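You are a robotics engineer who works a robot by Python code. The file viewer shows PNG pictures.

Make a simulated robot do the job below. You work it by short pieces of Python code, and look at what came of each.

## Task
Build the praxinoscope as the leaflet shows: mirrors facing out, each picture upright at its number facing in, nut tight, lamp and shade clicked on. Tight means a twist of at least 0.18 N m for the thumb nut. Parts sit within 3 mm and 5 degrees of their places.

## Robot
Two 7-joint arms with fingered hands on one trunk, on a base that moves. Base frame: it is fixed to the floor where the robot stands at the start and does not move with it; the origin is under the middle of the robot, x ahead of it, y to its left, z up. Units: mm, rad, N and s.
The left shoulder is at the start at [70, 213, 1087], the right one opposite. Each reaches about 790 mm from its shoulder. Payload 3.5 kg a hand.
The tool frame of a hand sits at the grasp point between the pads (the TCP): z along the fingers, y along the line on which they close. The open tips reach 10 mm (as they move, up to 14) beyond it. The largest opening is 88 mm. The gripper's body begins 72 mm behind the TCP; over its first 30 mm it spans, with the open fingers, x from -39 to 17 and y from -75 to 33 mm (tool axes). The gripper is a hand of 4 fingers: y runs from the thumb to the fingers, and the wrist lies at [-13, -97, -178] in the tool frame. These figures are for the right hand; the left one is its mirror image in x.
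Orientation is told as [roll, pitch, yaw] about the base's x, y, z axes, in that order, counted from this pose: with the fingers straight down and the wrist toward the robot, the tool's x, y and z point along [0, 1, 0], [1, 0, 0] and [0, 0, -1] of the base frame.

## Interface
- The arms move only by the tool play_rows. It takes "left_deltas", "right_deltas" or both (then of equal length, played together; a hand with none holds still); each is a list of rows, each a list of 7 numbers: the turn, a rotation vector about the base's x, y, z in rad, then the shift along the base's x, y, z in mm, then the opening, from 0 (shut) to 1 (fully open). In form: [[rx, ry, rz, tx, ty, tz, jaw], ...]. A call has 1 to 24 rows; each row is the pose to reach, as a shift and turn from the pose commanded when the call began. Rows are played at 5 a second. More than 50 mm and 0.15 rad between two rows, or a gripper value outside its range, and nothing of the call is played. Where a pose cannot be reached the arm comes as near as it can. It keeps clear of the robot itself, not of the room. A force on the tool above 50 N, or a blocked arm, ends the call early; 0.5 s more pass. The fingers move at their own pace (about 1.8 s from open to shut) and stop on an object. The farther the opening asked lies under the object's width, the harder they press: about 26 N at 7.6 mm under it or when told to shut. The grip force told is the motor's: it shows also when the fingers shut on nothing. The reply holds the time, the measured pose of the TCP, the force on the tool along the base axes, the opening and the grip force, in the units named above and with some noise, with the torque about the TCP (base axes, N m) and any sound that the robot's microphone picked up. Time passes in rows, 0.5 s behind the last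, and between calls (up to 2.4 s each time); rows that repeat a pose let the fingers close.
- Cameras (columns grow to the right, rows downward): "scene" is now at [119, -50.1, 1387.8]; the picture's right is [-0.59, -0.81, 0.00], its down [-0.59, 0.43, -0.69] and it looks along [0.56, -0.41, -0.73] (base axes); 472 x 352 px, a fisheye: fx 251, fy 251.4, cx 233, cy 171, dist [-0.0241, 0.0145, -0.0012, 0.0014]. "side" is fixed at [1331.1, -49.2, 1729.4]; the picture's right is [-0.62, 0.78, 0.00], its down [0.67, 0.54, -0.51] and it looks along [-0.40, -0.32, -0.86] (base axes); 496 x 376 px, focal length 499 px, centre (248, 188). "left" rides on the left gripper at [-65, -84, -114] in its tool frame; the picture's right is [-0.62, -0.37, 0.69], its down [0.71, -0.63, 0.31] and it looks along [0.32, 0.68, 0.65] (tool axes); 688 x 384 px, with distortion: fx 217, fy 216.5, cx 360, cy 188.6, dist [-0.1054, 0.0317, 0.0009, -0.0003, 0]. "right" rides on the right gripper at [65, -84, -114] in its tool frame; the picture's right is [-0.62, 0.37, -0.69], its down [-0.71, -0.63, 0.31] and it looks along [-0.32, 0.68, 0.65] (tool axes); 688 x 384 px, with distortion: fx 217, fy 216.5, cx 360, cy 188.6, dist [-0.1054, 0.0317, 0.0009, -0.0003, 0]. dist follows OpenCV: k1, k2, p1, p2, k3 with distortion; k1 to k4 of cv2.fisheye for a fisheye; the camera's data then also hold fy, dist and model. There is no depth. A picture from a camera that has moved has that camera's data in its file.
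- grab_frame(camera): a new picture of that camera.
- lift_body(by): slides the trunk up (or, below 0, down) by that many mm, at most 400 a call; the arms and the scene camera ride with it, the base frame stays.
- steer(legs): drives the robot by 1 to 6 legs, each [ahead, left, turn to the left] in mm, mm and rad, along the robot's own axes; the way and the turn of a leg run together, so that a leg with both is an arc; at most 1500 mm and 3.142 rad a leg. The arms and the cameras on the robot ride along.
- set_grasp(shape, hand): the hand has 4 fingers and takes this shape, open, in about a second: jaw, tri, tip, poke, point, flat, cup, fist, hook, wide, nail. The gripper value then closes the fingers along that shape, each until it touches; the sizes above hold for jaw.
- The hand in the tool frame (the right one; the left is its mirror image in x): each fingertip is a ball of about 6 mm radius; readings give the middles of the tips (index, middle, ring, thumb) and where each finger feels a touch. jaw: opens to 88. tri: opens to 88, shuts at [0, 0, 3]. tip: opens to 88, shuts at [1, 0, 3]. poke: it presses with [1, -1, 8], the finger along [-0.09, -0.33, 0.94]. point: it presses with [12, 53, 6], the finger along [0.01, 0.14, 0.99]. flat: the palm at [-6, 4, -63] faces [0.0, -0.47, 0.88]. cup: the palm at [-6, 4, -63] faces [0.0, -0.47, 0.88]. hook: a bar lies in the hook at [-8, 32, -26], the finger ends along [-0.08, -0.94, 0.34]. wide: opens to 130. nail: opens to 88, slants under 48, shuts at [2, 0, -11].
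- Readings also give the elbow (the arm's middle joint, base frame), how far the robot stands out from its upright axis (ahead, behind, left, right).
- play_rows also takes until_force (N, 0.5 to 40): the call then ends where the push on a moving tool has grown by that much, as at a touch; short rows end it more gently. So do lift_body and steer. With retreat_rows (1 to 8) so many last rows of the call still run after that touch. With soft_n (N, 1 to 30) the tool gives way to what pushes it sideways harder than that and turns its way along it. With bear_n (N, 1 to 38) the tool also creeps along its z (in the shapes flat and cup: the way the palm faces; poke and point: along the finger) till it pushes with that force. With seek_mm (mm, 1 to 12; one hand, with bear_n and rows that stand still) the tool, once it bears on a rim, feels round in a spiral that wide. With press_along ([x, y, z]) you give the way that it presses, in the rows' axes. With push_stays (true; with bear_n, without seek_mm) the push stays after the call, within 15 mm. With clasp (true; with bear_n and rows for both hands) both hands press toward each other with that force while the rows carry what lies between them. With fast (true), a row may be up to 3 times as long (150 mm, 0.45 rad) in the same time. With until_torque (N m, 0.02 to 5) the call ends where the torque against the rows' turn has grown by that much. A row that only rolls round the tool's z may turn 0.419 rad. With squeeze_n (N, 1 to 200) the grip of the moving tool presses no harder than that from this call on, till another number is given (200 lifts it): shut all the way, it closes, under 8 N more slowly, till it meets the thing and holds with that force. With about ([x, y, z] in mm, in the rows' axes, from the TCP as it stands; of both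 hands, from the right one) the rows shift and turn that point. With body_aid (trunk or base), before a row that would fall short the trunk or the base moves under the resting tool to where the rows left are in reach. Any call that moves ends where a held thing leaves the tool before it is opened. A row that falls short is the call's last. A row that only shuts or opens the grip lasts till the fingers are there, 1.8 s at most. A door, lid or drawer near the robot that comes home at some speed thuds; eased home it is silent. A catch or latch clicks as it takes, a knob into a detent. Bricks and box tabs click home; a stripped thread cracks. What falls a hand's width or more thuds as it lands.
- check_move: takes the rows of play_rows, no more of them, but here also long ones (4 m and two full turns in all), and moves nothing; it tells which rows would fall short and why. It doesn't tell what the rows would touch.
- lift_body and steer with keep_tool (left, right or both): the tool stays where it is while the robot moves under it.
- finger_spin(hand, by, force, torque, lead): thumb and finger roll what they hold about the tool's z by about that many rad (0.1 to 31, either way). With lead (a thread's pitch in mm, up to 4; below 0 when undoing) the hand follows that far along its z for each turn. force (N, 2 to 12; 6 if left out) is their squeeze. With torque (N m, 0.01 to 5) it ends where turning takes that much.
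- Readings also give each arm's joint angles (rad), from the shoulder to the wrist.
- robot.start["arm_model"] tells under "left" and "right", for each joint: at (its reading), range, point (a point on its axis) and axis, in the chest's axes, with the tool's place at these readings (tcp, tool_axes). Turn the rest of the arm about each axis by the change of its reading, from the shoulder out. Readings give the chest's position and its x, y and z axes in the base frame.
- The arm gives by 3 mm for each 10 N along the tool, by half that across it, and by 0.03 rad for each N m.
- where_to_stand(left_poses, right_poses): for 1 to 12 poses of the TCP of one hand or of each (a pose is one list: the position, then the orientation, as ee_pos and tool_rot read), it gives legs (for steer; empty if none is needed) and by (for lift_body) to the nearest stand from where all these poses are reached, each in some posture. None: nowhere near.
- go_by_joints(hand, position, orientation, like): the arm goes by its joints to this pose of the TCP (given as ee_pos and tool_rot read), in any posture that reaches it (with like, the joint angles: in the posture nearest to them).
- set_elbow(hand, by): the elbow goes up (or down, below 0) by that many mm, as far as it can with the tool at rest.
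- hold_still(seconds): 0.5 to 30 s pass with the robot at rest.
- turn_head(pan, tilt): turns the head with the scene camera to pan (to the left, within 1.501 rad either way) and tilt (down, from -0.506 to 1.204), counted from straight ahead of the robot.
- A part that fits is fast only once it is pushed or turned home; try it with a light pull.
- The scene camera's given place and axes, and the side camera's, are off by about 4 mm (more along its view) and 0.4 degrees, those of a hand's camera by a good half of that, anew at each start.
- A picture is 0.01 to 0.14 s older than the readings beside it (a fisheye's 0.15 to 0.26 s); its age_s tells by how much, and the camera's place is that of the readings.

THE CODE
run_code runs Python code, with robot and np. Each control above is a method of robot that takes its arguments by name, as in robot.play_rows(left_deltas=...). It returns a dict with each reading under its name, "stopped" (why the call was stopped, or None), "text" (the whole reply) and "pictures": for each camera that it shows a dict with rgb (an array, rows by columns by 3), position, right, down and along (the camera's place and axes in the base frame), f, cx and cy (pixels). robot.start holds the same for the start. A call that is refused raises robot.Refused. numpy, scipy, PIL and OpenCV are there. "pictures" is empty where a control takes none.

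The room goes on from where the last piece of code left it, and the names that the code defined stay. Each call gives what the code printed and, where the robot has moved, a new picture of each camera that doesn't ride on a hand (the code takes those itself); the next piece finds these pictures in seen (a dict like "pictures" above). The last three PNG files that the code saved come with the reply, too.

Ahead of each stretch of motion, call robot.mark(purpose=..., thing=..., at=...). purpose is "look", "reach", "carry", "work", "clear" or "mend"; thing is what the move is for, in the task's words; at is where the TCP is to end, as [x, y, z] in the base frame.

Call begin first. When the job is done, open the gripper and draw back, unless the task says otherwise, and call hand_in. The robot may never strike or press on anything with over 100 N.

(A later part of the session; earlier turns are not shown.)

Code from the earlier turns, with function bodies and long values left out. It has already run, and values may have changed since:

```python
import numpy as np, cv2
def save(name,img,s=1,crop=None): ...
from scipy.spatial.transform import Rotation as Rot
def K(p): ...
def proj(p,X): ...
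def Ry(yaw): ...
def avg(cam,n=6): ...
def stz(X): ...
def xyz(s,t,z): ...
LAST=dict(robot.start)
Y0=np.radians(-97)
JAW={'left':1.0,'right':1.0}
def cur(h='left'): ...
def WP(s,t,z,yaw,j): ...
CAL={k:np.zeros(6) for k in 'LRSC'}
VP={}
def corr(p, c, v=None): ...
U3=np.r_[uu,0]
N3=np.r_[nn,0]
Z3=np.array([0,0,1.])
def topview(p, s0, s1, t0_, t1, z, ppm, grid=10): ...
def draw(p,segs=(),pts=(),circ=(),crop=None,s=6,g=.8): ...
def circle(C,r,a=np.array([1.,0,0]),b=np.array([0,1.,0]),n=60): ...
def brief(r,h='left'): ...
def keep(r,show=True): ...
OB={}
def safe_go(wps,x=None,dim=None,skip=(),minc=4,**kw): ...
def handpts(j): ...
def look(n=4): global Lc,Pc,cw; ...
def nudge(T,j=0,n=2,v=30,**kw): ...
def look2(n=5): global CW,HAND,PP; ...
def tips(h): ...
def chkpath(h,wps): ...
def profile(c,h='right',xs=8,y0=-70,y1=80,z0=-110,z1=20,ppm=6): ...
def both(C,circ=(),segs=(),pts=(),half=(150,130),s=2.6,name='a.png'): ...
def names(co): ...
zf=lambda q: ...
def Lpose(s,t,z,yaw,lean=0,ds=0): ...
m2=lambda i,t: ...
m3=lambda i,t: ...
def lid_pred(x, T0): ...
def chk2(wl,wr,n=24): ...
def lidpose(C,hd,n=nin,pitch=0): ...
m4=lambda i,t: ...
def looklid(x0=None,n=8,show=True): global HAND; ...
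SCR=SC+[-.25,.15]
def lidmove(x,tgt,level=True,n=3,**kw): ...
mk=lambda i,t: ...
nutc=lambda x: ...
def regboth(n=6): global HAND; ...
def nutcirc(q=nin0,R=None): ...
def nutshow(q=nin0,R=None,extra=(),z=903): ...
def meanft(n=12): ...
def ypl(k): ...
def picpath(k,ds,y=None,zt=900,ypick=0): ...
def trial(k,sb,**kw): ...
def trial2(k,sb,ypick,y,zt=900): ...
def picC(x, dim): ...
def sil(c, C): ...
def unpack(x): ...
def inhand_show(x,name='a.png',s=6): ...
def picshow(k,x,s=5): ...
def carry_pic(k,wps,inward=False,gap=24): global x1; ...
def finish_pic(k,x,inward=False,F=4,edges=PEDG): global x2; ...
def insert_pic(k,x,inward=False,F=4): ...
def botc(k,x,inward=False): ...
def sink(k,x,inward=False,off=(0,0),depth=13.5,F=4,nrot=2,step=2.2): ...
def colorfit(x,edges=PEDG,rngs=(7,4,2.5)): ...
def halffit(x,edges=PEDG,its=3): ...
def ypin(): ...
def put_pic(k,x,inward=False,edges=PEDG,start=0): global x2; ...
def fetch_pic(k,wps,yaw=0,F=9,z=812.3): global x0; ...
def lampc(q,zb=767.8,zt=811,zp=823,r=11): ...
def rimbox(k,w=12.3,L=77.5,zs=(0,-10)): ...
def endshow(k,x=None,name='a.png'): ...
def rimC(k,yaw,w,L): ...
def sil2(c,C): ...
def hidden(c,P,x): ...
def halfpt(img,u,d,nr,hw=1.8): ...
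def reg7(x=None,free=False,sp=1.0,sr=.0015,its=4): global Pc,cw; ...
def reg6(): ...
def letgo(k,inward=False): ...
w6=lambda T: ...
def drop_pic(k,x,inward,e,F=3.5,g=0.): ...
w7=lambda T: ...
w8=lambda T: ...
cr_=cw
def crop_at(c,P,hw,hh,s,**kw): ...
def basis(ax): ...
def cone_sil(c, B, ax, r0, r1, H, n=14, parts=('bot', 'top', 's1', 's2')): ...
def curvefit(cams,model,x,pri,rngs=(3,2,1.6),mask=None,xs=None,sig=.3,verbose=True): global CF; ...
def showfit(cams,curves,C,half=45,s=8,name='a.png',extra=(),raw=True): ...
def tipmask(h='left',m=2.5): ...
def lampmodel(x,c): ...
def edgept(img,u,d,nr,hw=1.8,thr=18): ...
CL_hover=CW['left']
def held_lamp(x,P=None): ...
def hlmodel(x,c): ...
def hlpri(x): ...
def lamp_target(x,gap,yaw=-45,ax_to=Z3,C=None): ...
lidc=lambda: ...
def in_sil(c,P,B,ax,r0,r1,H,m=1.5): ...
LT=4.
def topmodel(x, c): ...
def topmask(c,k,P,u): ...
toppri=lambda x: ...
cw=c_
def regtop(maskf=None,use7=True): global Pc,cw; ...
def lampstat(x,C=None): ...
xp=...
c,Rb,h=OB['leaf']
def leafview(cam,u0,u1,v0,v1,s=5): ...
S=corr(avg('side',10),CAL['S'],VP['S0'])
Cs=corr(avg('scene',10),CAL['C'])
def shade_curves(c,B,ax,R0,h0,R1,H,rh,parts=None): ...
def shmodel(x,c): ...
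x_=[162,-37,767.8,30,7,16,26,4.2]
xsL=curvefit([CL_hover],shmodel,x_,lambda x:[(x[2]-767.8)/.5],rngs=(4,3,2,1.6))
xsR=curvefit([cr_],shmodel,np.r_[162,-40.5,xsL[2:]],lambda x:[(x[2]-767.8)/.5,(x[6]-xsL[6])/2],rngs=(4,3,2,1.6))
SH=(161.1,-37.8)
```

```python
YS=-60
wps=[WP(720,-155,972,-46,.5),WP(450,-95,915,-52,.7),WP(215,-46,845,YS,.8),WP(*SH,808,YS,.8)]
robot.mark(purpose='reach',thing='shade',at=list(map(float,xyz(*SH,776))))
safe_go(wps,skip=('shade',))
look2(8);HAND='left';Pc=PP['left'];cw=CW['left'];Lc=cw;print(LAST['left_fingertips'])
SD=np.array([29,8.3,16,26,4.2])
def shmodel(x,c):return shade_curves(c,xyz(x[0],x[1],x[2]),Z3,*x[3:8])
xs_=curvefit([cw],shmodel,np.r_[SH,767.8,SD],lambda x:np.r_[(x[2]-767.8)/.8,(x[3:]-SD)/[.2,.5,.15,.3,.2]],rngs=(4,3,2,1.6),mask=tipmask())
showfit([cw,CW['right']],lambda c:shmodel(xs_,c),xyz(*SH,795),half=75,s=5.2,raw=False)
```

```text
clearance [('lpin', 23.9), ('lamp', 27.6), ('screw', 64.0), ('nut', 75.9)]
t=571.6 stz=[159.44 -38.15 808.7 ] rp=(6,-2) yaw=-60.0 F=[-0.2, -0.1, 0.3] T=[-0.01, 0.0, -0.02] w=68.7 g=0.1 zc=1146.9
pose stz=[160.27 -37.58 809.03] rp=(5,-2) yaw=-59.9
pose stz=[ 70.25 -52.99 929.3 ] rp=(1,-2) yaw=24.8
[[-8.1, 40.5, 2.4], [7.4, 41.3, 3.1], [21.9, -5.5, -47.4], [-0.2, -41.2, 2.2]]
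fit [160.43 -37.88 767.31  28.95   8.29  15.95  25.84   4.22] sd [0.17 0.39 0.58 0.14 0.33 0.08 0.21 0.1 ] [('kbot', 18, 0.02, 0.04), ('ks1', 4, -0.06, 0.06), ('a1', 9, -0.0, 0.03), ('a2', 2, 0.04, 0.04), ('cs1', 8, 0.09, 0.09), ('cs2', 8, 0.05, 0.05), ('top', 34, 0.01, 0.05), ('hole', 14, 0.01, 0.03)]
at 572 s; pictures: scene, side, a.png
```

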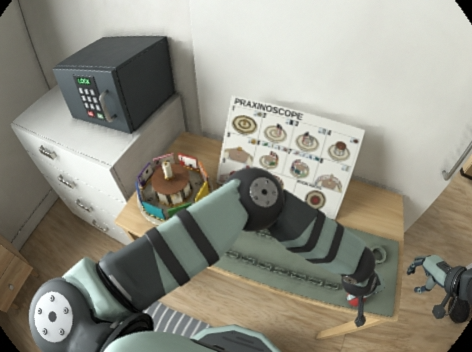

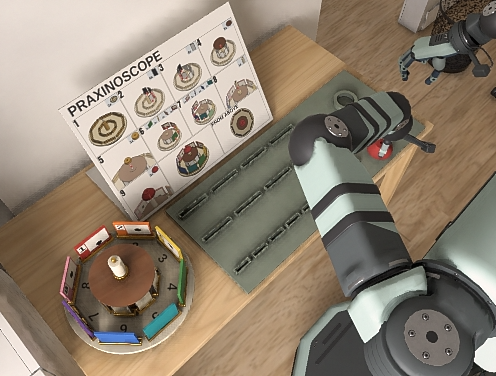

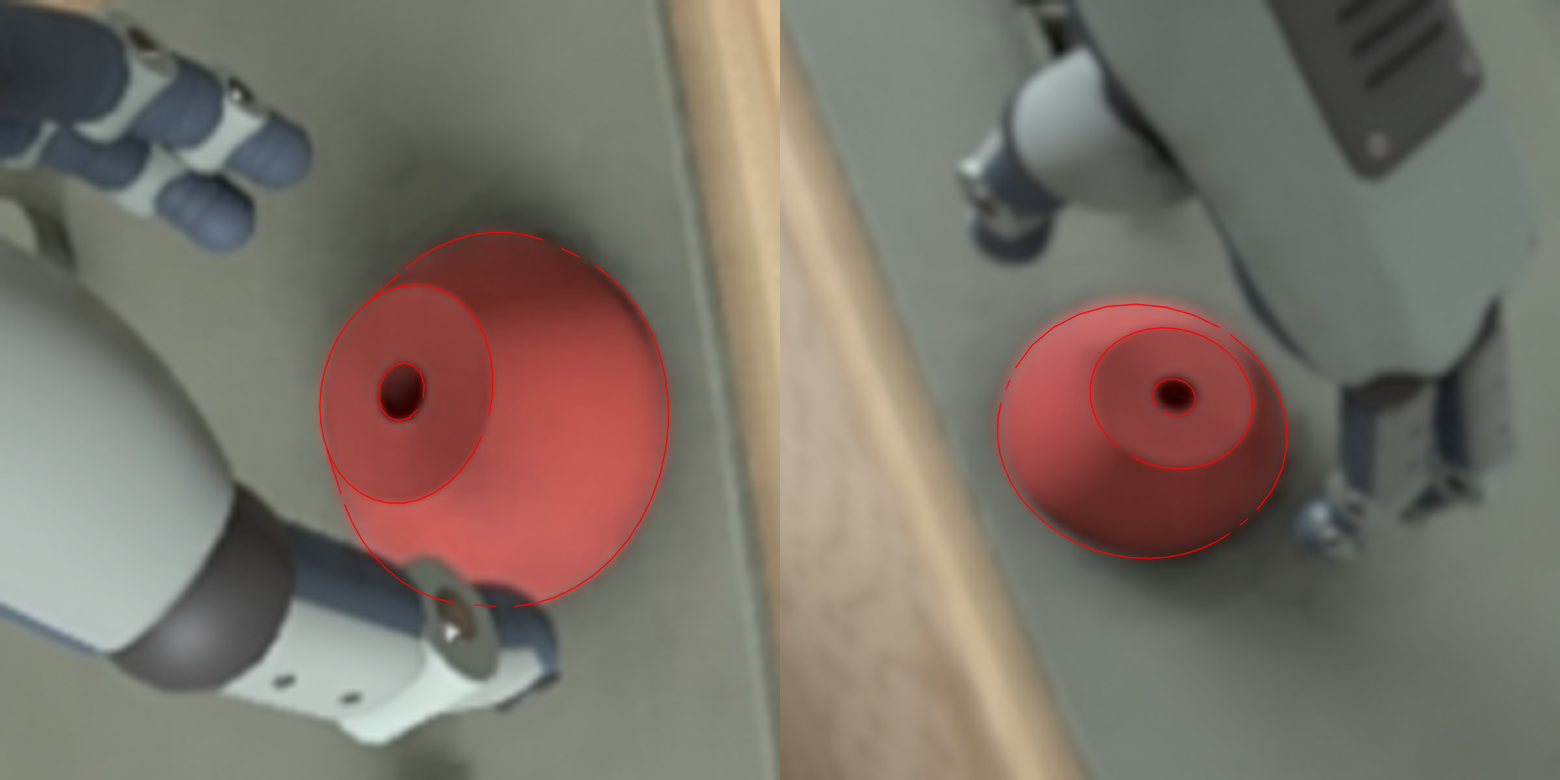

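```python
R_=Ry(Y0+np.radians(YS));Gp=xyz(xs_[0],xs_[1],xs_[2]+8.7)-R_@np.array([0,-.2,0])
dp=Gp-Pc[0];dr=Rot.from_matrix(R_@Pc[1].T).as_rotvec()*.8;zz=-dp[2]
zs=list(np.arange(4.8,zz-5,4.8))+list(np.arange(zz-4.5,zz+3.6,1.0))
rows=[[*map(float,dr*min(1,(i+1)/3)),*map(float,dp[:2]*.7*min(1,(i+1)/3)),-float(z),.78] for i,z in enumerate(zs)];print(len(rows))
r=keep(robot.play_rows(left_deltas=rows,until_force=2.2),False);JAW['left']=.78;brief(r);print(r['left_fingertips'])
look(8);PP['left']=Pc
shpri=lambda x:np.r_[(x[2]-767.5)/1.5,(x[3:]-SD)/[.1,.3,.1,.15,.1]];SD=np.array([28.97,8.3,15.97,25.9,4.2])
xs2=curvefit([cw],shmodel,xs_,shpri,mask=tipmask())
print('shade foot in tool',Pc[1].T@(xyz(*xs2[:3])-Pc[0]))
showfit([cw],lambda c:shmodel(xs2,c),xyz(*SH,780),half=75,s=5.2)
```

```text
14
STOPPED: stopped in row 11 (left hand): the force on the tool changed by as much as was asked; the commanded pose now lies on the row's line, as far along as the tool got
t=574.3 stz=[160.32 -37.14 777.6 ] rp=(-3,3) yaw=-60.4 F=[-0.2, 0.0, -0.3] T=[-0.03, 0.03, 0.0] w=66.7 g=0.0 zc=1147.1
   > left_touch: [-, [11.4, 40.9, 10.2], -, -]
   > stopped in row 11 (left hand): the force on the tool changed by as much as was asked; the commanded pose now lies on the row's line, as far along as the tool got
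[[-7.6, 39.8, 2.9], [6.8, 39.6, 3.1], [21.9, -5.5, -47.4], [0.2, -41.1, 1.6]]
pose stz=[160.46 -36.67 777.69] rp=(-3,2) yaw=-60.4
fit [160.52 -38.1  766.35  28.96   8.42  15.96  25.86   4.24] sd [0.16 0.32 0.4  0.09 0.23 0.07 0.13 0.08] [('kbot', 14, 0.01, 0.04), ('ks1', 4, 0.1, 0.1), ('a1', 9, -0.02, 0.11), ('a2', 2, 0.07, 0.35), ('cs1', 8, -0.19, 0.19), ('cs2', 8, -0.09, 0.09), ('top', 27, 0.02, 0.08), ('hole', 11, -0.2, 0.2)]
shade foot in tool [ 1.3   0.68 11.34]
at 574 s; pictures: scene, side, a.png
```

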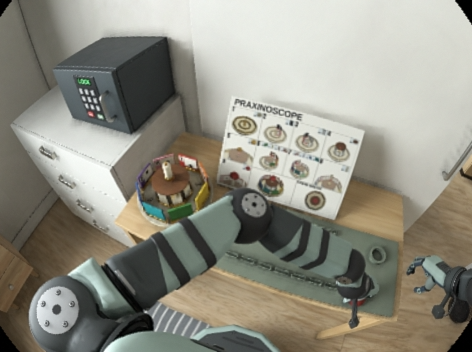

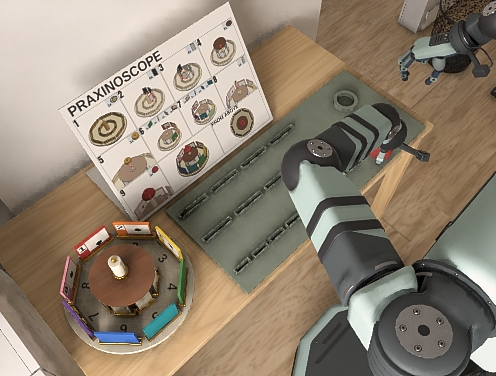

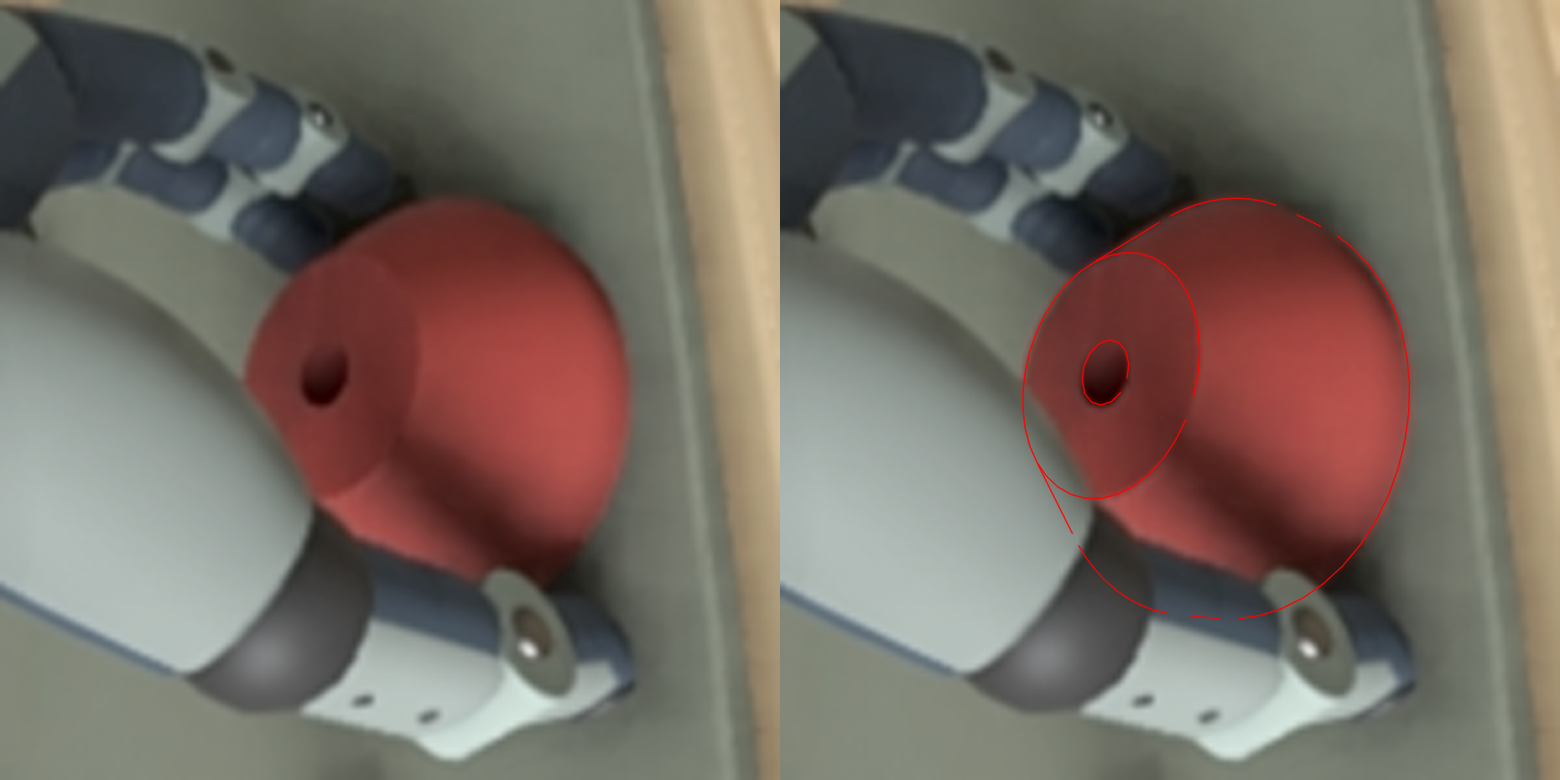

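```python
rv=-.016*Pc[1][:,0];sh=Pc[1]@np.array([.7,.5,0]);sh[2]=-.6
a=[*map(float,rv),*map(float,sh)]
r=keep(robot.play_rows(left_deltas=[a+[.76],a+[.72],a+[0.],a+[0.],a+[0.]],squeeze_n=8,bear_n=3),False);JAW['left']=0;brief(r);print(r['left_fingertips'])
look(8);PP['left']=Pc
def held_sh(x):
    dn=Rot.from_rotvec([x[3],x[4],0]).as_matrix()[:,2];return Pc[0]+Pc[1]@np.array(x[:3]),-(Pc[1]@dn)
def hsmodel(x,c):return shade_curves(c,*held_sh(x),*SD)
def handmask(c,k,P,u):
    if tipmask()(c,k,P,u):return True
    px=c['rgb'][int(round(u[1]))-2:int(round(u[1]))+3,int(round(u[0]))-2:int(round(u[0]))+3].astype(float)
    return ((px[...,0]>1.35*px[...,1]).mean()<.12) or (u[0]<345+(u[1]-215)*.75 and u[1]>205)
hs=curvefit([cw],hsmodel,[0,0,11,0,0],lambda x:[(x[2]-10.5)/1.5,x[3]/.05,x[4]/.05],mask=handmask,xs=[1,1,1,.03,.03]);print(np.degrees(hs[3:]))
showfit([cw],lambda c:hsmodel(hs,c),Pc[0],half=75,s=5.2)
ci=draw(cw,crop=(300,140,460,300),s=6)
for _,k,I,Q,N_ in CF:
    for q in Q:cv2.circle(ci,(int((q[0]-300+.5)*6),int((q[1]-140+.5)*6)),2,(0,255,0),-1)
save('b.png',ci)
```

```text
t=575.8 stz=[160.82 -37.88 779.3 ] rp=(1,-12) yaw=-60.3 F=[-0.1, 0.2, 1.9] T=[0.05, -0.08, 0.0] w=51.9 g=8.1 zc=1147.1
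   > left_mean force: [1.28, 0.85, 4.11]
   > left_touch: [[-7.2, 28.3, 2.5], [5.5, 29.2, 2.2], -, [-1.2, -31.0, 4.5]]
   > right_mean force: [0.29, -0.27, -0.19]
[[-8.5, 32.6, 3.6], [7.0, 32.4, 2.8], [21.1, -6.3, -52.8], [0.4, -31.7, 2.7]]
pose stz=[160.32 -37.38 778.69] rp=(1,-12) yaw=-60.3
fit [-0.3   0.74 10.3   0.   -0.02] sd [0.17 0.37 0.43 0.01 0.01] [('kbot', 14, -0.02, 0.06), ('ks1', 4, 0.09, 0.09), ('a1', 8, -0.06, 0.1), ('cs1', 6, -0.06, 0.09), ('top', 13, 0.08, 0.13), ('hole', 9, -0.05, 0.07)]
[ 0.2  -1.29]
at 576 s; pictures: scene, side, a.png, b.png
```

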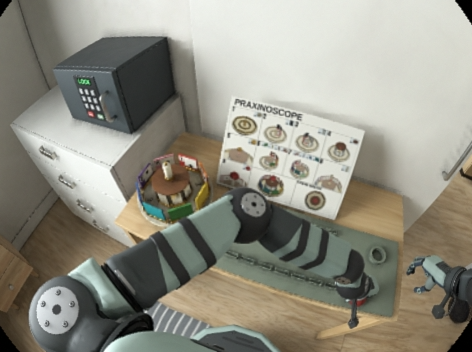

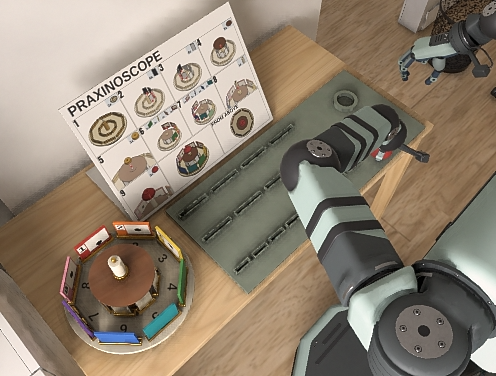

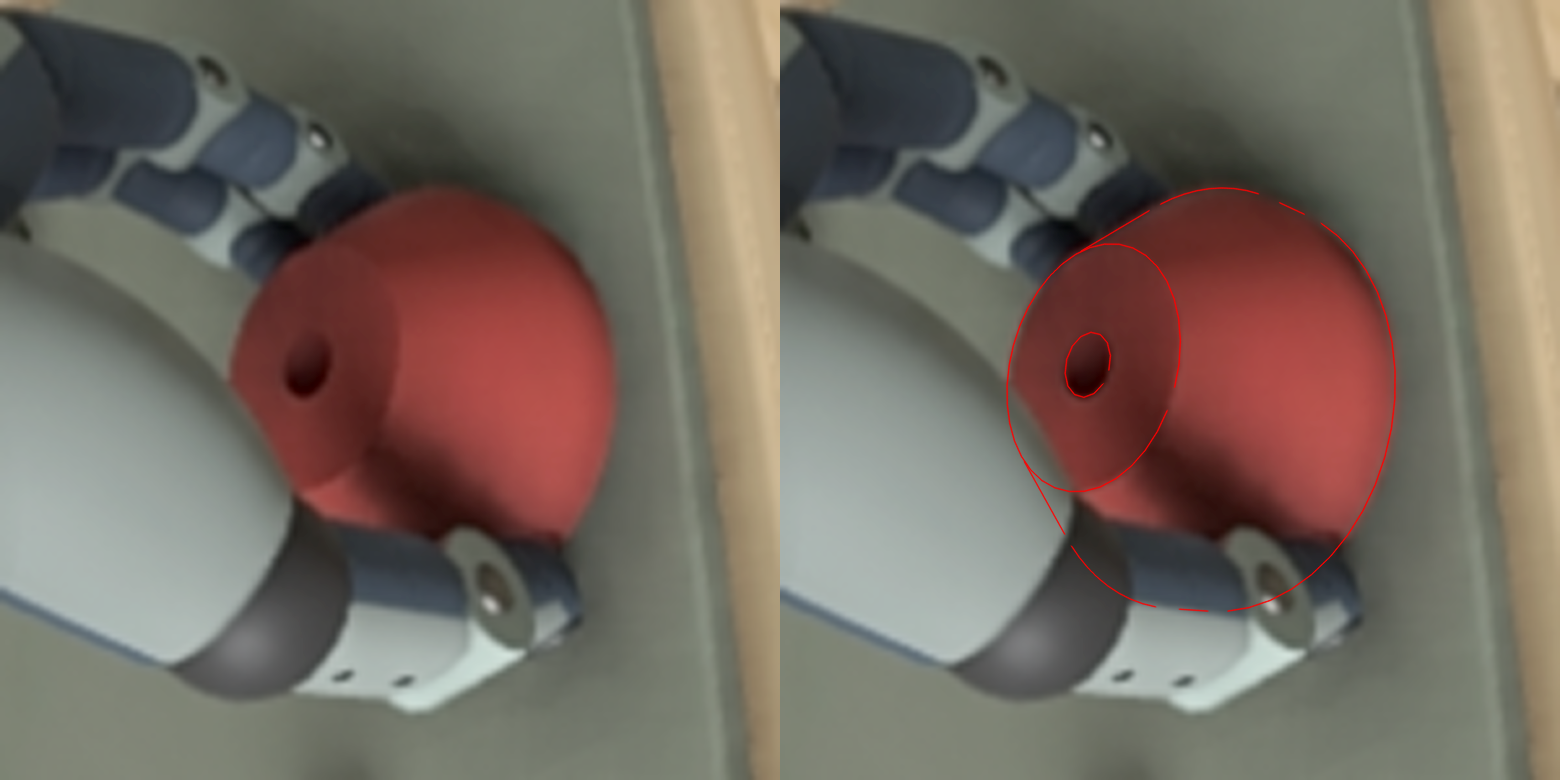

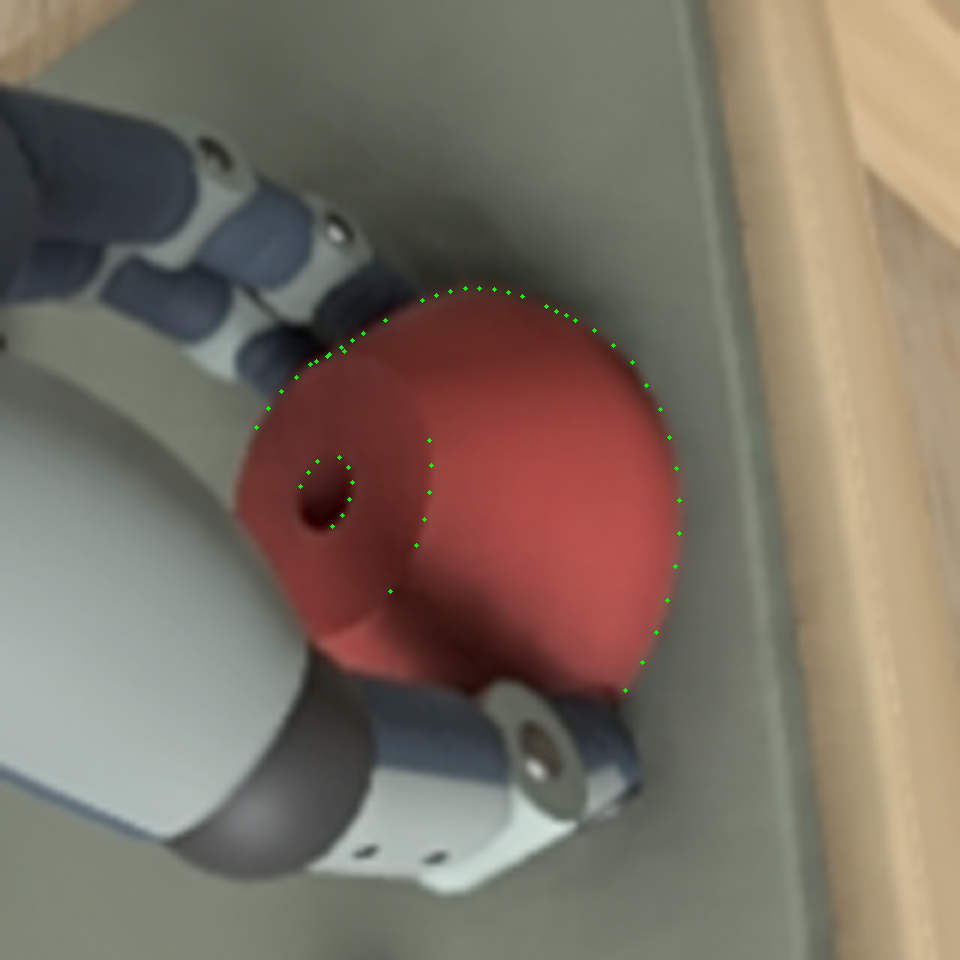

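```python
robot.mark(purpose='carry',thing='shade',at=list(map(float,xyz(*SCR,943))))
r=keep(robot.play_rows(left_deltas=[[0,0,0,0,0,z,0.] for z in(3,9,17)]),False);brief(r);print(r['left_fingertips'])
look(8);PP['left']=Pc
hs1=curvefit([cw],hsmodel,hs,lambda x:[(x[2]-10.5)/3,x[3]/.1,x[4]/.1],mask=handmask,xs=[1,1,1,.03,.03],rngs=(4,3,2,1.6));print(np.degrees(hs1[3:]))
showfit([cw],lambda c:hsmodel(hs1,c),Pc[0],half=75,s=5.2)
```

```text
t=576.8 stz=[161.8  -37.66 793.5 ] rp=(1,-16) yaw=-60.3 F=[-0.1, -0.4, -0.2] T=[0.04, -0.02, 0.0] w=51.6 g=8.1 zc=1147.1
   > left_touch: [[-7.7, 27.3, 3.2], [6.2, 28.6, 2.9], -, [-0.9, -27.4, 1.2]]
[[-8.5, 32.6, 3.6], [7.0, 32.4, 2.8], [21.0, -3.9, -55.1], [0.4, -31.7, 2.7]]
pose stz=[161.53 -37.35 793.88] rp=(2,-15) yaw=-60.3
fit [-0.47  0.62 10.29  0.01 -0.03] sd [0.17 0.38 0.44 0.01 0.01] [('kbot', 14, -0.0, 0.05), ('ks1', 4, 0.06, 0.06), ('a1', 8, 0.0, 0.05), ('cs1', 6, -0.06, 0.14), ('top', 14, 0.07, 0.09), ('hole', 8, -0.06, 0.09)]
[ 0.54 -1.67]
at 577 s; pictures: scene, side, a.png
```

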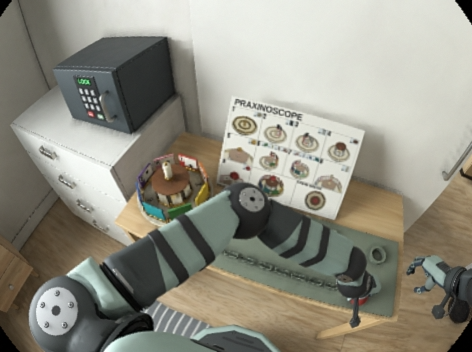

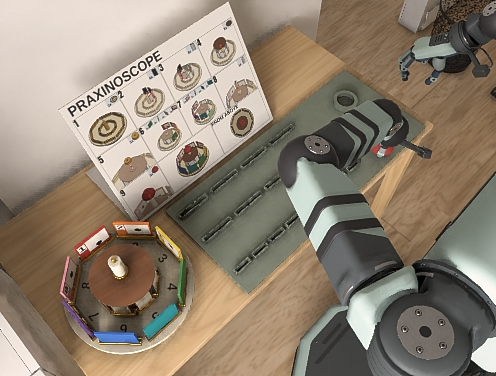

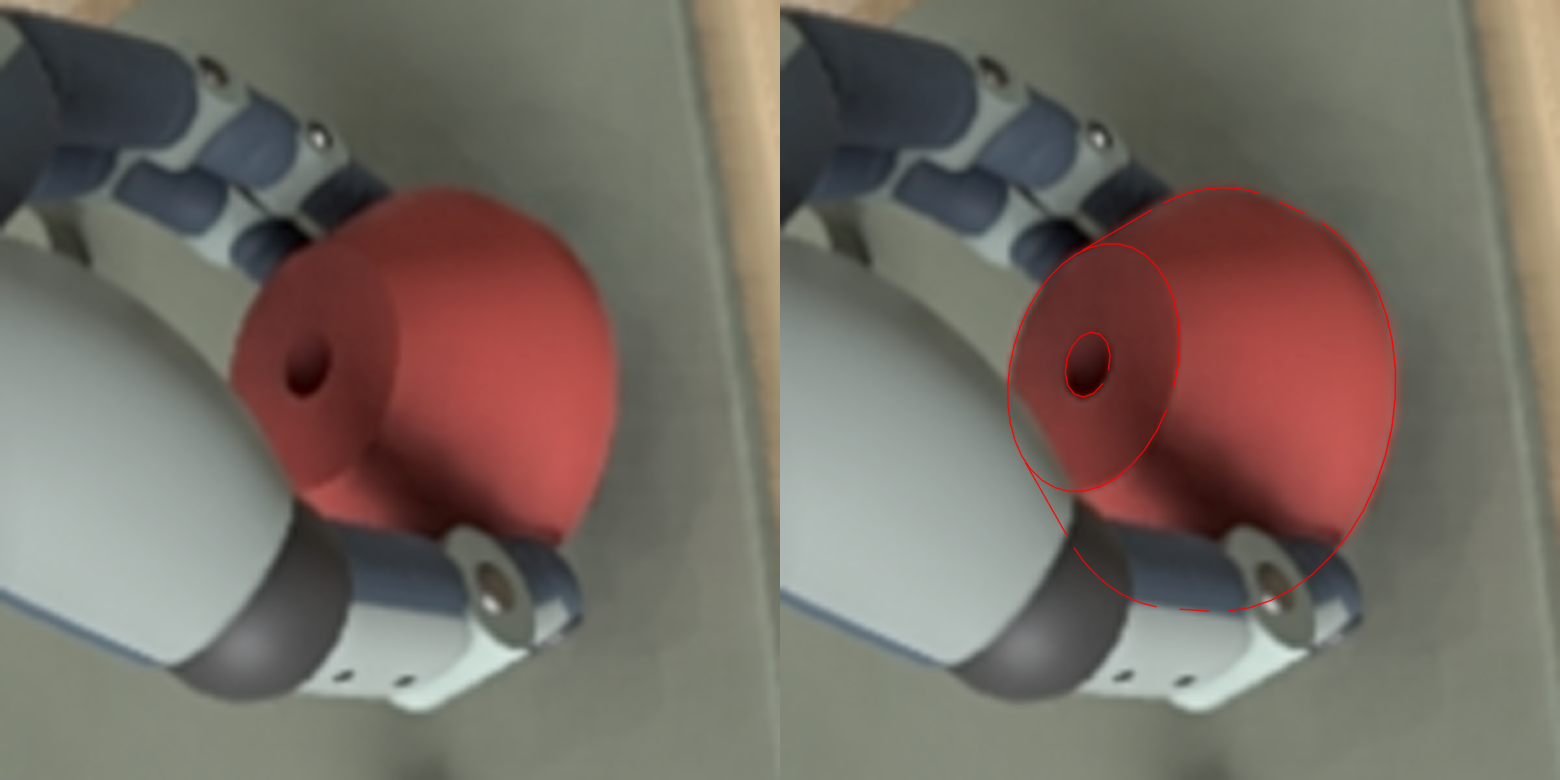

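```python
OB.pop('shade')
p,R=cur('left');Rs=lambda yw:Rot.from_rotvec([0,0,np.radians(yw-YS)]).as_matrix()@R
wps=[(xyz(180,-52,812),R,0.),(xyz(300,-98,816),Rs(-56),0.),(xyz(470,-112,822),Rs(-51),0.),(xyz(560,-120,845),Rs(-48),0.)]
safe_go(wps,v=32);print(LAST['left_fingertips'])
look(8);PP['left']=Pc
hspri=lambda x:[(x[2]-10.4)/2,x[3]/.06,x[4]/.06]
hs2=curvefit([cw],hsmodel,hs1,hspri,mask=handmask,xs=[1,1,1,.03,.03],rngs=(4,3,2,1.6));print(np.degrees(hs2[3:]))
showfit([cw],lambda c:hsmodel(hs1,c),Pc[0],half=75,s=5.2)
```

```text
clearance [('P3', 97.0), ('P4', 100.5), ('lid2', 132.2), ('lid', 133.2)]
t=580.1 stz=[ 559.4  -120.02  845.6 ] rp=(-5,-16) yaw=-48.5 F=[0.2, 0.4, 0.3] T=[-0.01, -0.03, 0.01] w=51.6 g=8.2 zc=1146.3
   > left_touch: [[-5.8, 27.7, 3.2], [6.4, 28.9, 2.8], -, [-1.6, -28.3, 2.5]]
[[-6.7, 32.0, 4.4], [7.0, 32.4, 2.8], [21.0, -3.9, -55.1], [-1.5, -32.0, 3.0]]
pose stz=[ 559.31 -119.86  844.65] rp=(-5,-16) yaw=-48.5
fit [-0.21  0.72 10.32  0.01 -0.02] sd [0.18 0.42 0.49 0.01 0.01] [('kbot', 13, -0.03, 0.07), ('ks1', 4, 0.09, 0.09), ('a1', 8, 0.02, 0.06), ('cs1', 7, -0.1, 0.14), ('top', 16, 0.01, 0.09), ('hole', 7, 0.06, 0.08)]
[ 0.49 -1.39]
at 580 s; pictures: scene, side, a.png
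```

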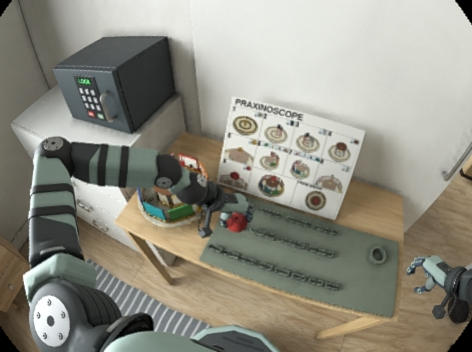

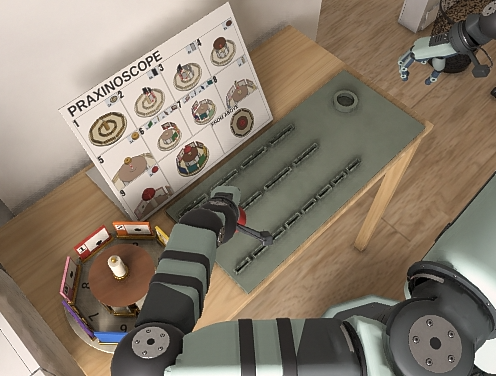

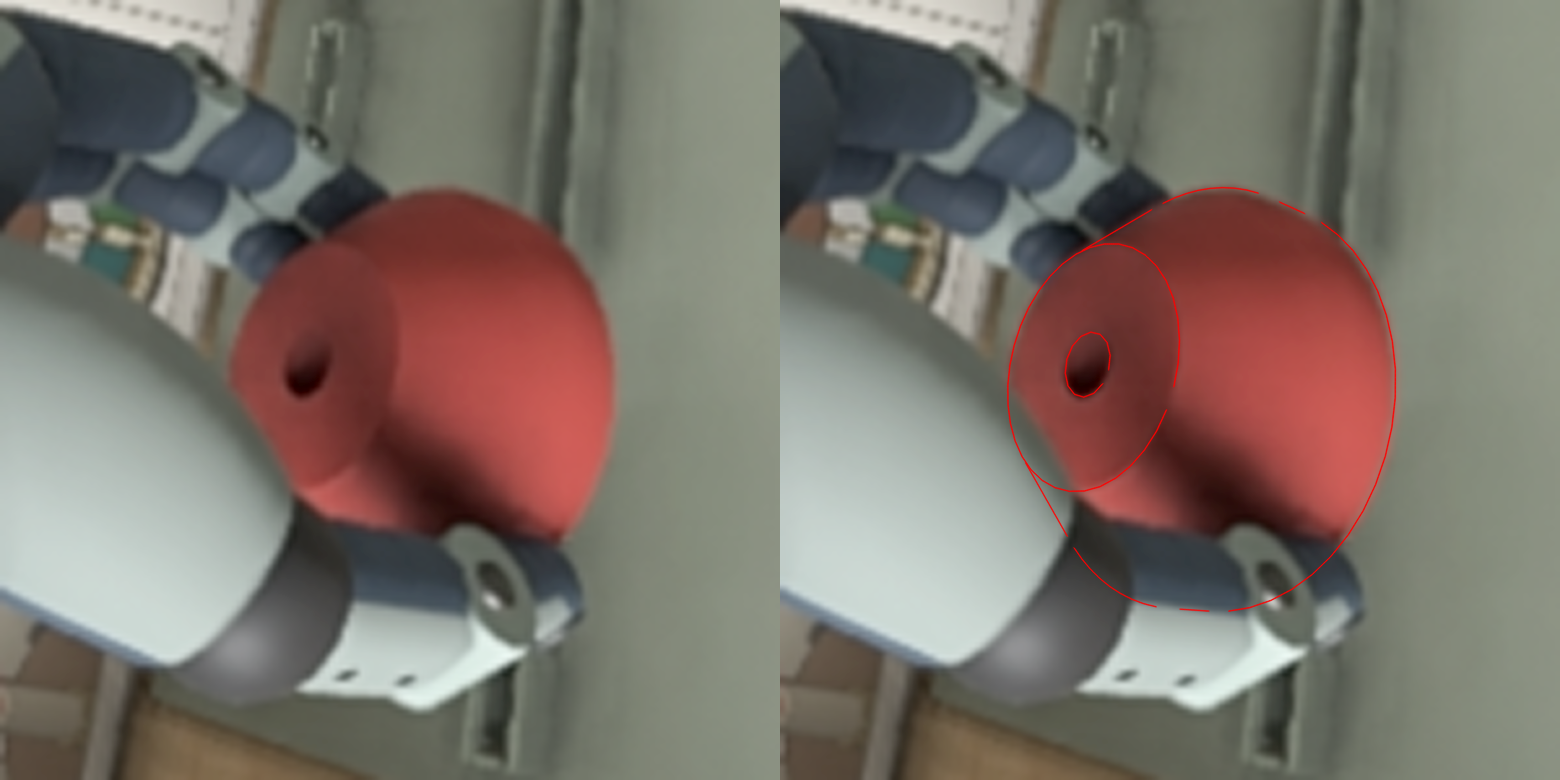

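```python
PIN=xyz(*SCR,940.2)
hs=(hs1+hs2)/2
T=lamp_target(hs,14,yaw=-46,C=PIN)
wps=[(xyz(605,-130,915),T[1],0.),(xyz(690,-149,968),T[1],0.),(xyz(765,-163,975),T[1],0.),(*T,0.)]
safe_go(wps,v=30)
look(10);PP['left']=Pc
hs2=curvefit([cw],hsmodel,hs,hspri,mask=handmask,xs=[1,1,1,.03,.03],rngs=(3,2,1.6));print(np.degrees(hs2[3:]))
lampO=lambda:[circle(xyz(*SCR,z),r_,U3,N3) for z,r_ in((886.2,11),(932.2,11),(940.2,4))]
showfit([cw],lambda c:hsmodel(hs2,c),xyz(*SCR,925),half=95,s=4.1,extra=lidc()[:2]+lampO())
```

```text
clearance [('lpin', 15.6), ('lamp', 23.4), ('screw', 58.5), ('nut', 72.4)]
t=583.0 stz=[ 790.16 -167.15  964.6 ] rp=(30,-8) yaw=-45.4 F=[0.3, 1.1, -0.3] T=[0.01, -0.01, 0.02] w=51.2 g=8.1 zc=1147.3
   > left_touch: [[-6.2, 28.0, 3.5], [6.0, 29.5, 3.5], -, [0.1, -27.4, 2.1]]
pose stz=[ 790.51 -166.69  964.81] rp=(29,-8) yaw=-45.5
fit [ 0.28  1.02 10.54  0.01 -0.03] sd [0.19 0.44 0.52 0.01 0.01] [('kbot', 14, 0.01, 0.14), ('ks1', 4, 0.04, 0.04), ('a1', 8, 0.03, 0.08), ('cs1', 6, -0.07, 0.13), ('top', 14, 0.02, 0.07), ('hole', 5, -0.07, 0.12)]
[ 0.57 -1.48]
at 583 s; pictures: scene, side, a.png
```

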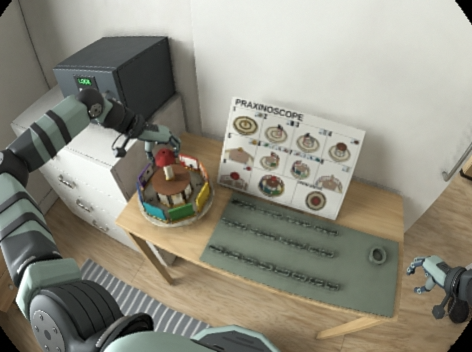

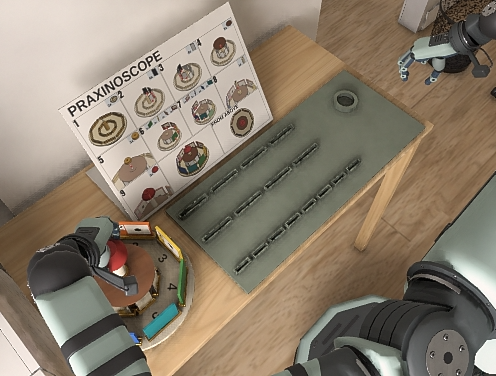

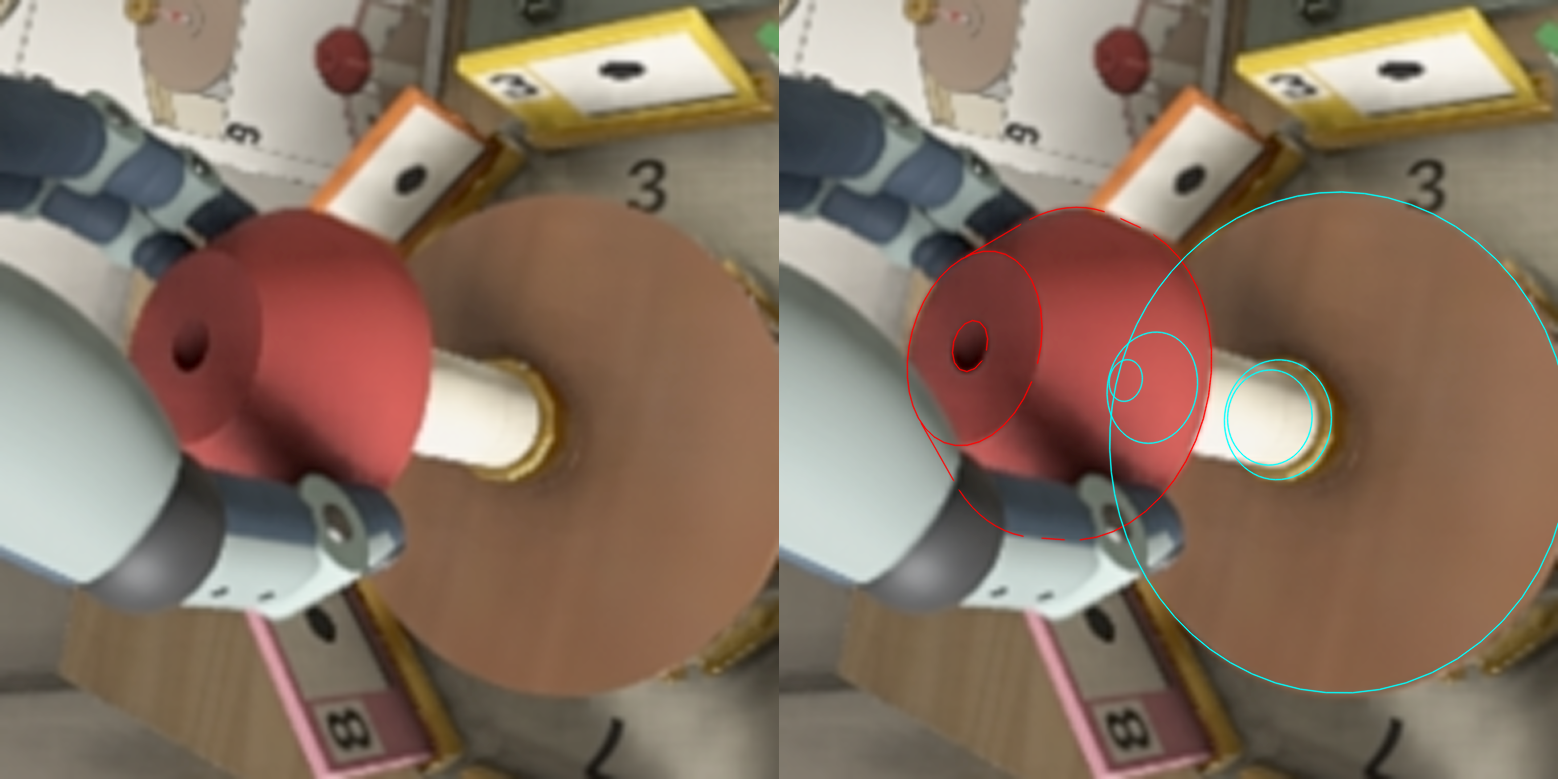

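```python
LP=np.array([xp[0],xp[1]]);PIN=xyz(*LP,940.1)
def topmodel(x,c):
    A=lambda z:xyz(SCR[0]+x[0],SCR[1]+x[1],z+x[2])
    m={'l'+k:v for k,v in cone_sil(c,A(870.4-LT)+x[3]*U3+x[4]*N3,Z3,x[5],x[5],LT,n=30,parts=('bot','top')).items()}
    m.update({'m'+k:v for k,v in cone_sil(c,A(886.1)+(LP-SCR)[0]*U3+(LP-SCR)[1]*N3,Z3,11,11,46,n=14,parts=('bot','s1','s2')).items()})
    return m
def topmask(c,k,P,u):
    B,ax=held_sh(hs)
    if not(3<u[0]<684 and 3<u[1]<380):return True
    if k[0]=='l' and in_sil(c,P,xyz(*LP,872),Z3,14,11,68,2):return True
    return in_sil(c,P,B,ax,29,29,8.3,2) or in_sil(c,P,B+8*ax,ax,29,16,18,2) or tipmask(m=4)(c,k,P,u) or any(np.linalg.norm(np.cross(Pc[0]+Pc[1]@np.array(a)-P,(c['position']-P)/np.linalg.norm(c['position']-P)))<b+3 for a,b in handpts(.62)[6:9])
def shstat(x):
    B,ax=held_sh(x);e=stz(B)-stz(PIN);t_=np.degrees([ax@U3,ax@N3]);print('shade foot - pin top',e,'lean s,t',t_);return e,t_
hs=(hs+hs2)/2
look(10);regtop();shstat(hs2);shstat(hs)
T=lamp_target(hs,4,yaw=-45.5,C=PIN);dp=T[0]-Pc[0];dp[:2]*=.7
nudge((Pc[0]+dp,T[1]),v=7);look(12);regtop()
hs2=curvefit([cw],hsmodel,hs,hspri,mask=handmask,xs=[1,1,1,.03,.03],rngs=(3,2,1.6));shstat(hs2);shstat(hs)
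showfit([cw],lambda c:hsmodel(hs2,c),xyz(*SCR,925),half=75,s=5.2,extra=lidc()[:2]+lampO())
```

```text
pose stz=[ 790.51 -166.69  964.81] rp=(29,-8) yaw=-45.5
reg7 [-0.24 -1.41 -0.98] [-0.35  0.16 -0.  ] yaw -0.53 [11.67 76.35] 110 med 0.11 stz=[ 790.44 -168.11  963.83] rp=(30,-8) yaw=-45.5
lid [ 0.09  0.36 -0.44] rims [0.07 1.43 0.98]
shade foot - pin top [ 0.89 -1.52 14.06] lean s,t [-0.24  0.06]
shade foot - pin top [ 0.8  -1.17 14.17] lean s,t [-0.2   0.06]
t=583.6 stz=[ 790.09 -167.36  954.2 ] rp=(30,-7) yaw=-45.4 F=[0.2, 0.2, -0.1] T=[0.01, 0.01, -0.04] w=51.2 g=8.1 zc=1147.3
   > left_touch: [[-7.1, 28.2, 3.2], [5.7, 29.1, 3.5], -, [-0.1, -28.1, 2.0]]
pose stz=[ 790.18 -166.89  954.68] rp=(31,-7) yaw=-45.4
reg7 [ 0.54 -0.42 -0.93] [-0.07 -0.06  0.  ] yaw -0.5 [11.66 76.34] 112 med 0.14 stz=[ 790.77 -167.24  953.75] rp=(31,-7) yaw=-45.4
lid [-0.26 -1.08 -0.38] rims [-0.59  0.35  0.93]
fit [ 0.21  0.99 10.47  0.01 -0.02] sd [0.18 0.43 0.51 0.01 0.01] [('kbot', 13, 0.04, 0.09), ('ks1', 4, 0.03, 0.03), ('a1', 8, -0.03, 0.11), ('cs1', 6, -0.06, 0.14), ('top', 14, 0.03, 0.09), ('hole', 6, -0.06, 0.09)]
shade foot - pin top [ 1.01 -0.36  3.98] lean s,t [-0.24  0.27]
shade foot - pin top [ 0.95 -0.09  4.02] lean s,t [-0.27  0.1 ]
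at 584 s; pictures: scene, side, a.png
```

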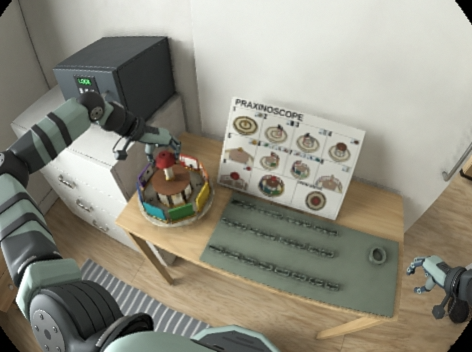

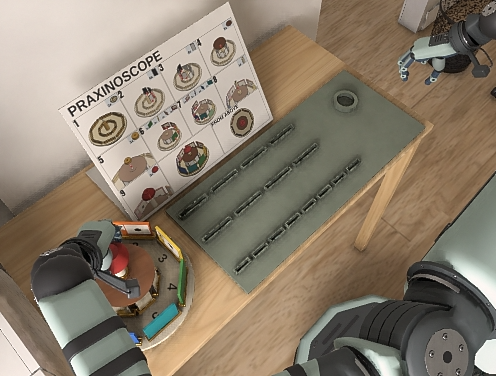

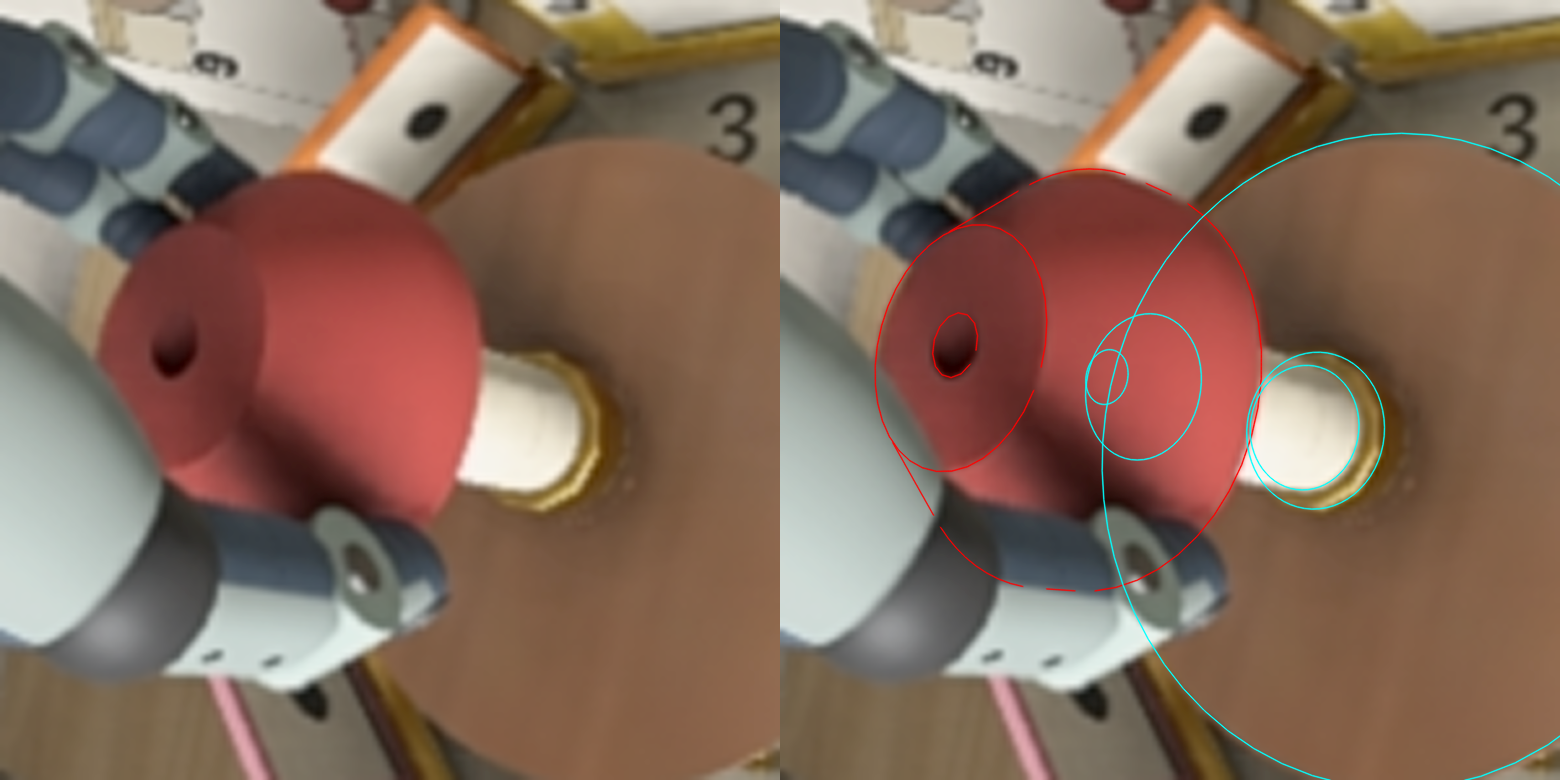

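```python
hs=(hs+hs2)/2;e,_=shstat(hs)
d=-.85*(e[0]*U3+e[1]*N3)
r=keep(robot.play_rows(left_deltas=[[0,0,0,float(d[0]),float(d[1]),-z,0.] for z in(1.2,2.4)]),False);brief(r)
look(12);regtop();hs2=curvefit([cw],hsmodel,hs,hspri,mask=handmask,xs=[1,1,1,.03,.03],rngs=(3,2,1.6));hs=(hs+hs2)/2;e,_=shstat(hs)
if np.linalg.norm(e[:2])<.75:
    rows=[[0,0,0,0,0,-z,0.] for z in np.arange(1.2,14,1.2)]
    r=keep(robot.play_rows(left_deltas=rows,until_force=3.5),False);brief(r);look(12);regtop()
    hs2=curvefit([cw],hsmodel,hs,hspri,mask=handmask,xs=[1,1,1,.03,.03],rngs=(4,3,2,1.6));print(np.degrees(hs2[3:]));shstat(hs2)
showfit([cw],lambda c:hsmodel(hs2,c),xyz(*SCR,925),half=75,s=5.2,extra=lidc()[:2]+lampO())
```

```text
shade foot - pin top [ 0.98 -0.23  4.  ] lean s,t [-0.26  0.19]
t=584.2 stz=[ 788.56 -166.44  952.5 ] rp=(30,-7) yaw=-45.4 F=[0.7, 0.3, 0.2] T=[-0.02, -0.02, 0.0] w=51.2 g=8.3 zc=1147.3
   > left_touch: [[-6.1, 27.8, 3.2], [6.1, 28.6, 2.7], -, [-0.4, -28.2, 1.9]]
pose stz=[ 788.98 -165.59  952.51] rp=(30,-7) yaw=-45.5
reg7 [ 0.29 -0.94 -0.99] [-0.18 -0.05  0.  ] yaw -0.56 [11.7  76.31] 110 med 0.15 stz=[ 789.38 -166.49  951.52] rp=(31,-7) yaw=-45.5
lid [-0.39 -0.47 -0.63] rims [-0.4   0.9   0.99]
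fit [ 0.25  0.94 10.38  0.01 -0.02] sd [0.18 0.44 0.52 0.01 0.01] [('kbot', 14, 0.05, 0.08), ('ks1', 4, 0.03, 0.03), ('a1', 8, -0.04, 0.11), ('cs1', 6, -0.06, 0.15), ('top', 14, 0.05, 0.12), ('hole', 5, -0.11, 0.15)]
shade foot - pin top [-0.16  0.43  1.99] lean s,t [-0.27  0.26]
t=586.7 stz=[ 789.47 -166.43  940.  ] rp=(30,-7) yaw=-45.4 F=[-0.4, 1.0, -1.3] T=[0.0, -0.01, 0.02] w=51.3 g=8.1 zc=1147.3
   > left_touch: [[-6.4, 28.2, 2.7], [6.5, 28.9, 3.8], -, [-0.5, -27.3, 2.1]]
pose stz=[ 789.07 -165.99  939.83] rp=(29,-7) yaw=-45.4
reg7 [ 0.39 -1.21 -0.99] [-0.28 -0.03  0.  ] yaw -0.62 [11.67 76.37] 106 med 0.14 stz=[ 789.61 -167.14  938.84] rp=(30,-8) yaw=-45.4
lid [-0.27 -0.29 -0.32] rims [-0.54  1.16  0.99]
fit [ 0.16  1.13 10.63  0.01 -0.02] sd [0.18 0.43 0.51 0.01 0.01] [('kbot', 14, 0.04, 0.12), ('ks1', 4, -0.06, 0.06), ('a1', 8, 0.03, 0.19), ('cs1', 5, -0.1, 0.12), ('top', 14, -0.01, 0.11), ('hole', 6, -0.04, 0.07)]
[ 0.47 -1.42]
shade foot - pin top [ -0.26  -0.32 -11.09] lean s,t [-0.21  0.16]
at 587 s; pictures: scene, side, a.png
```

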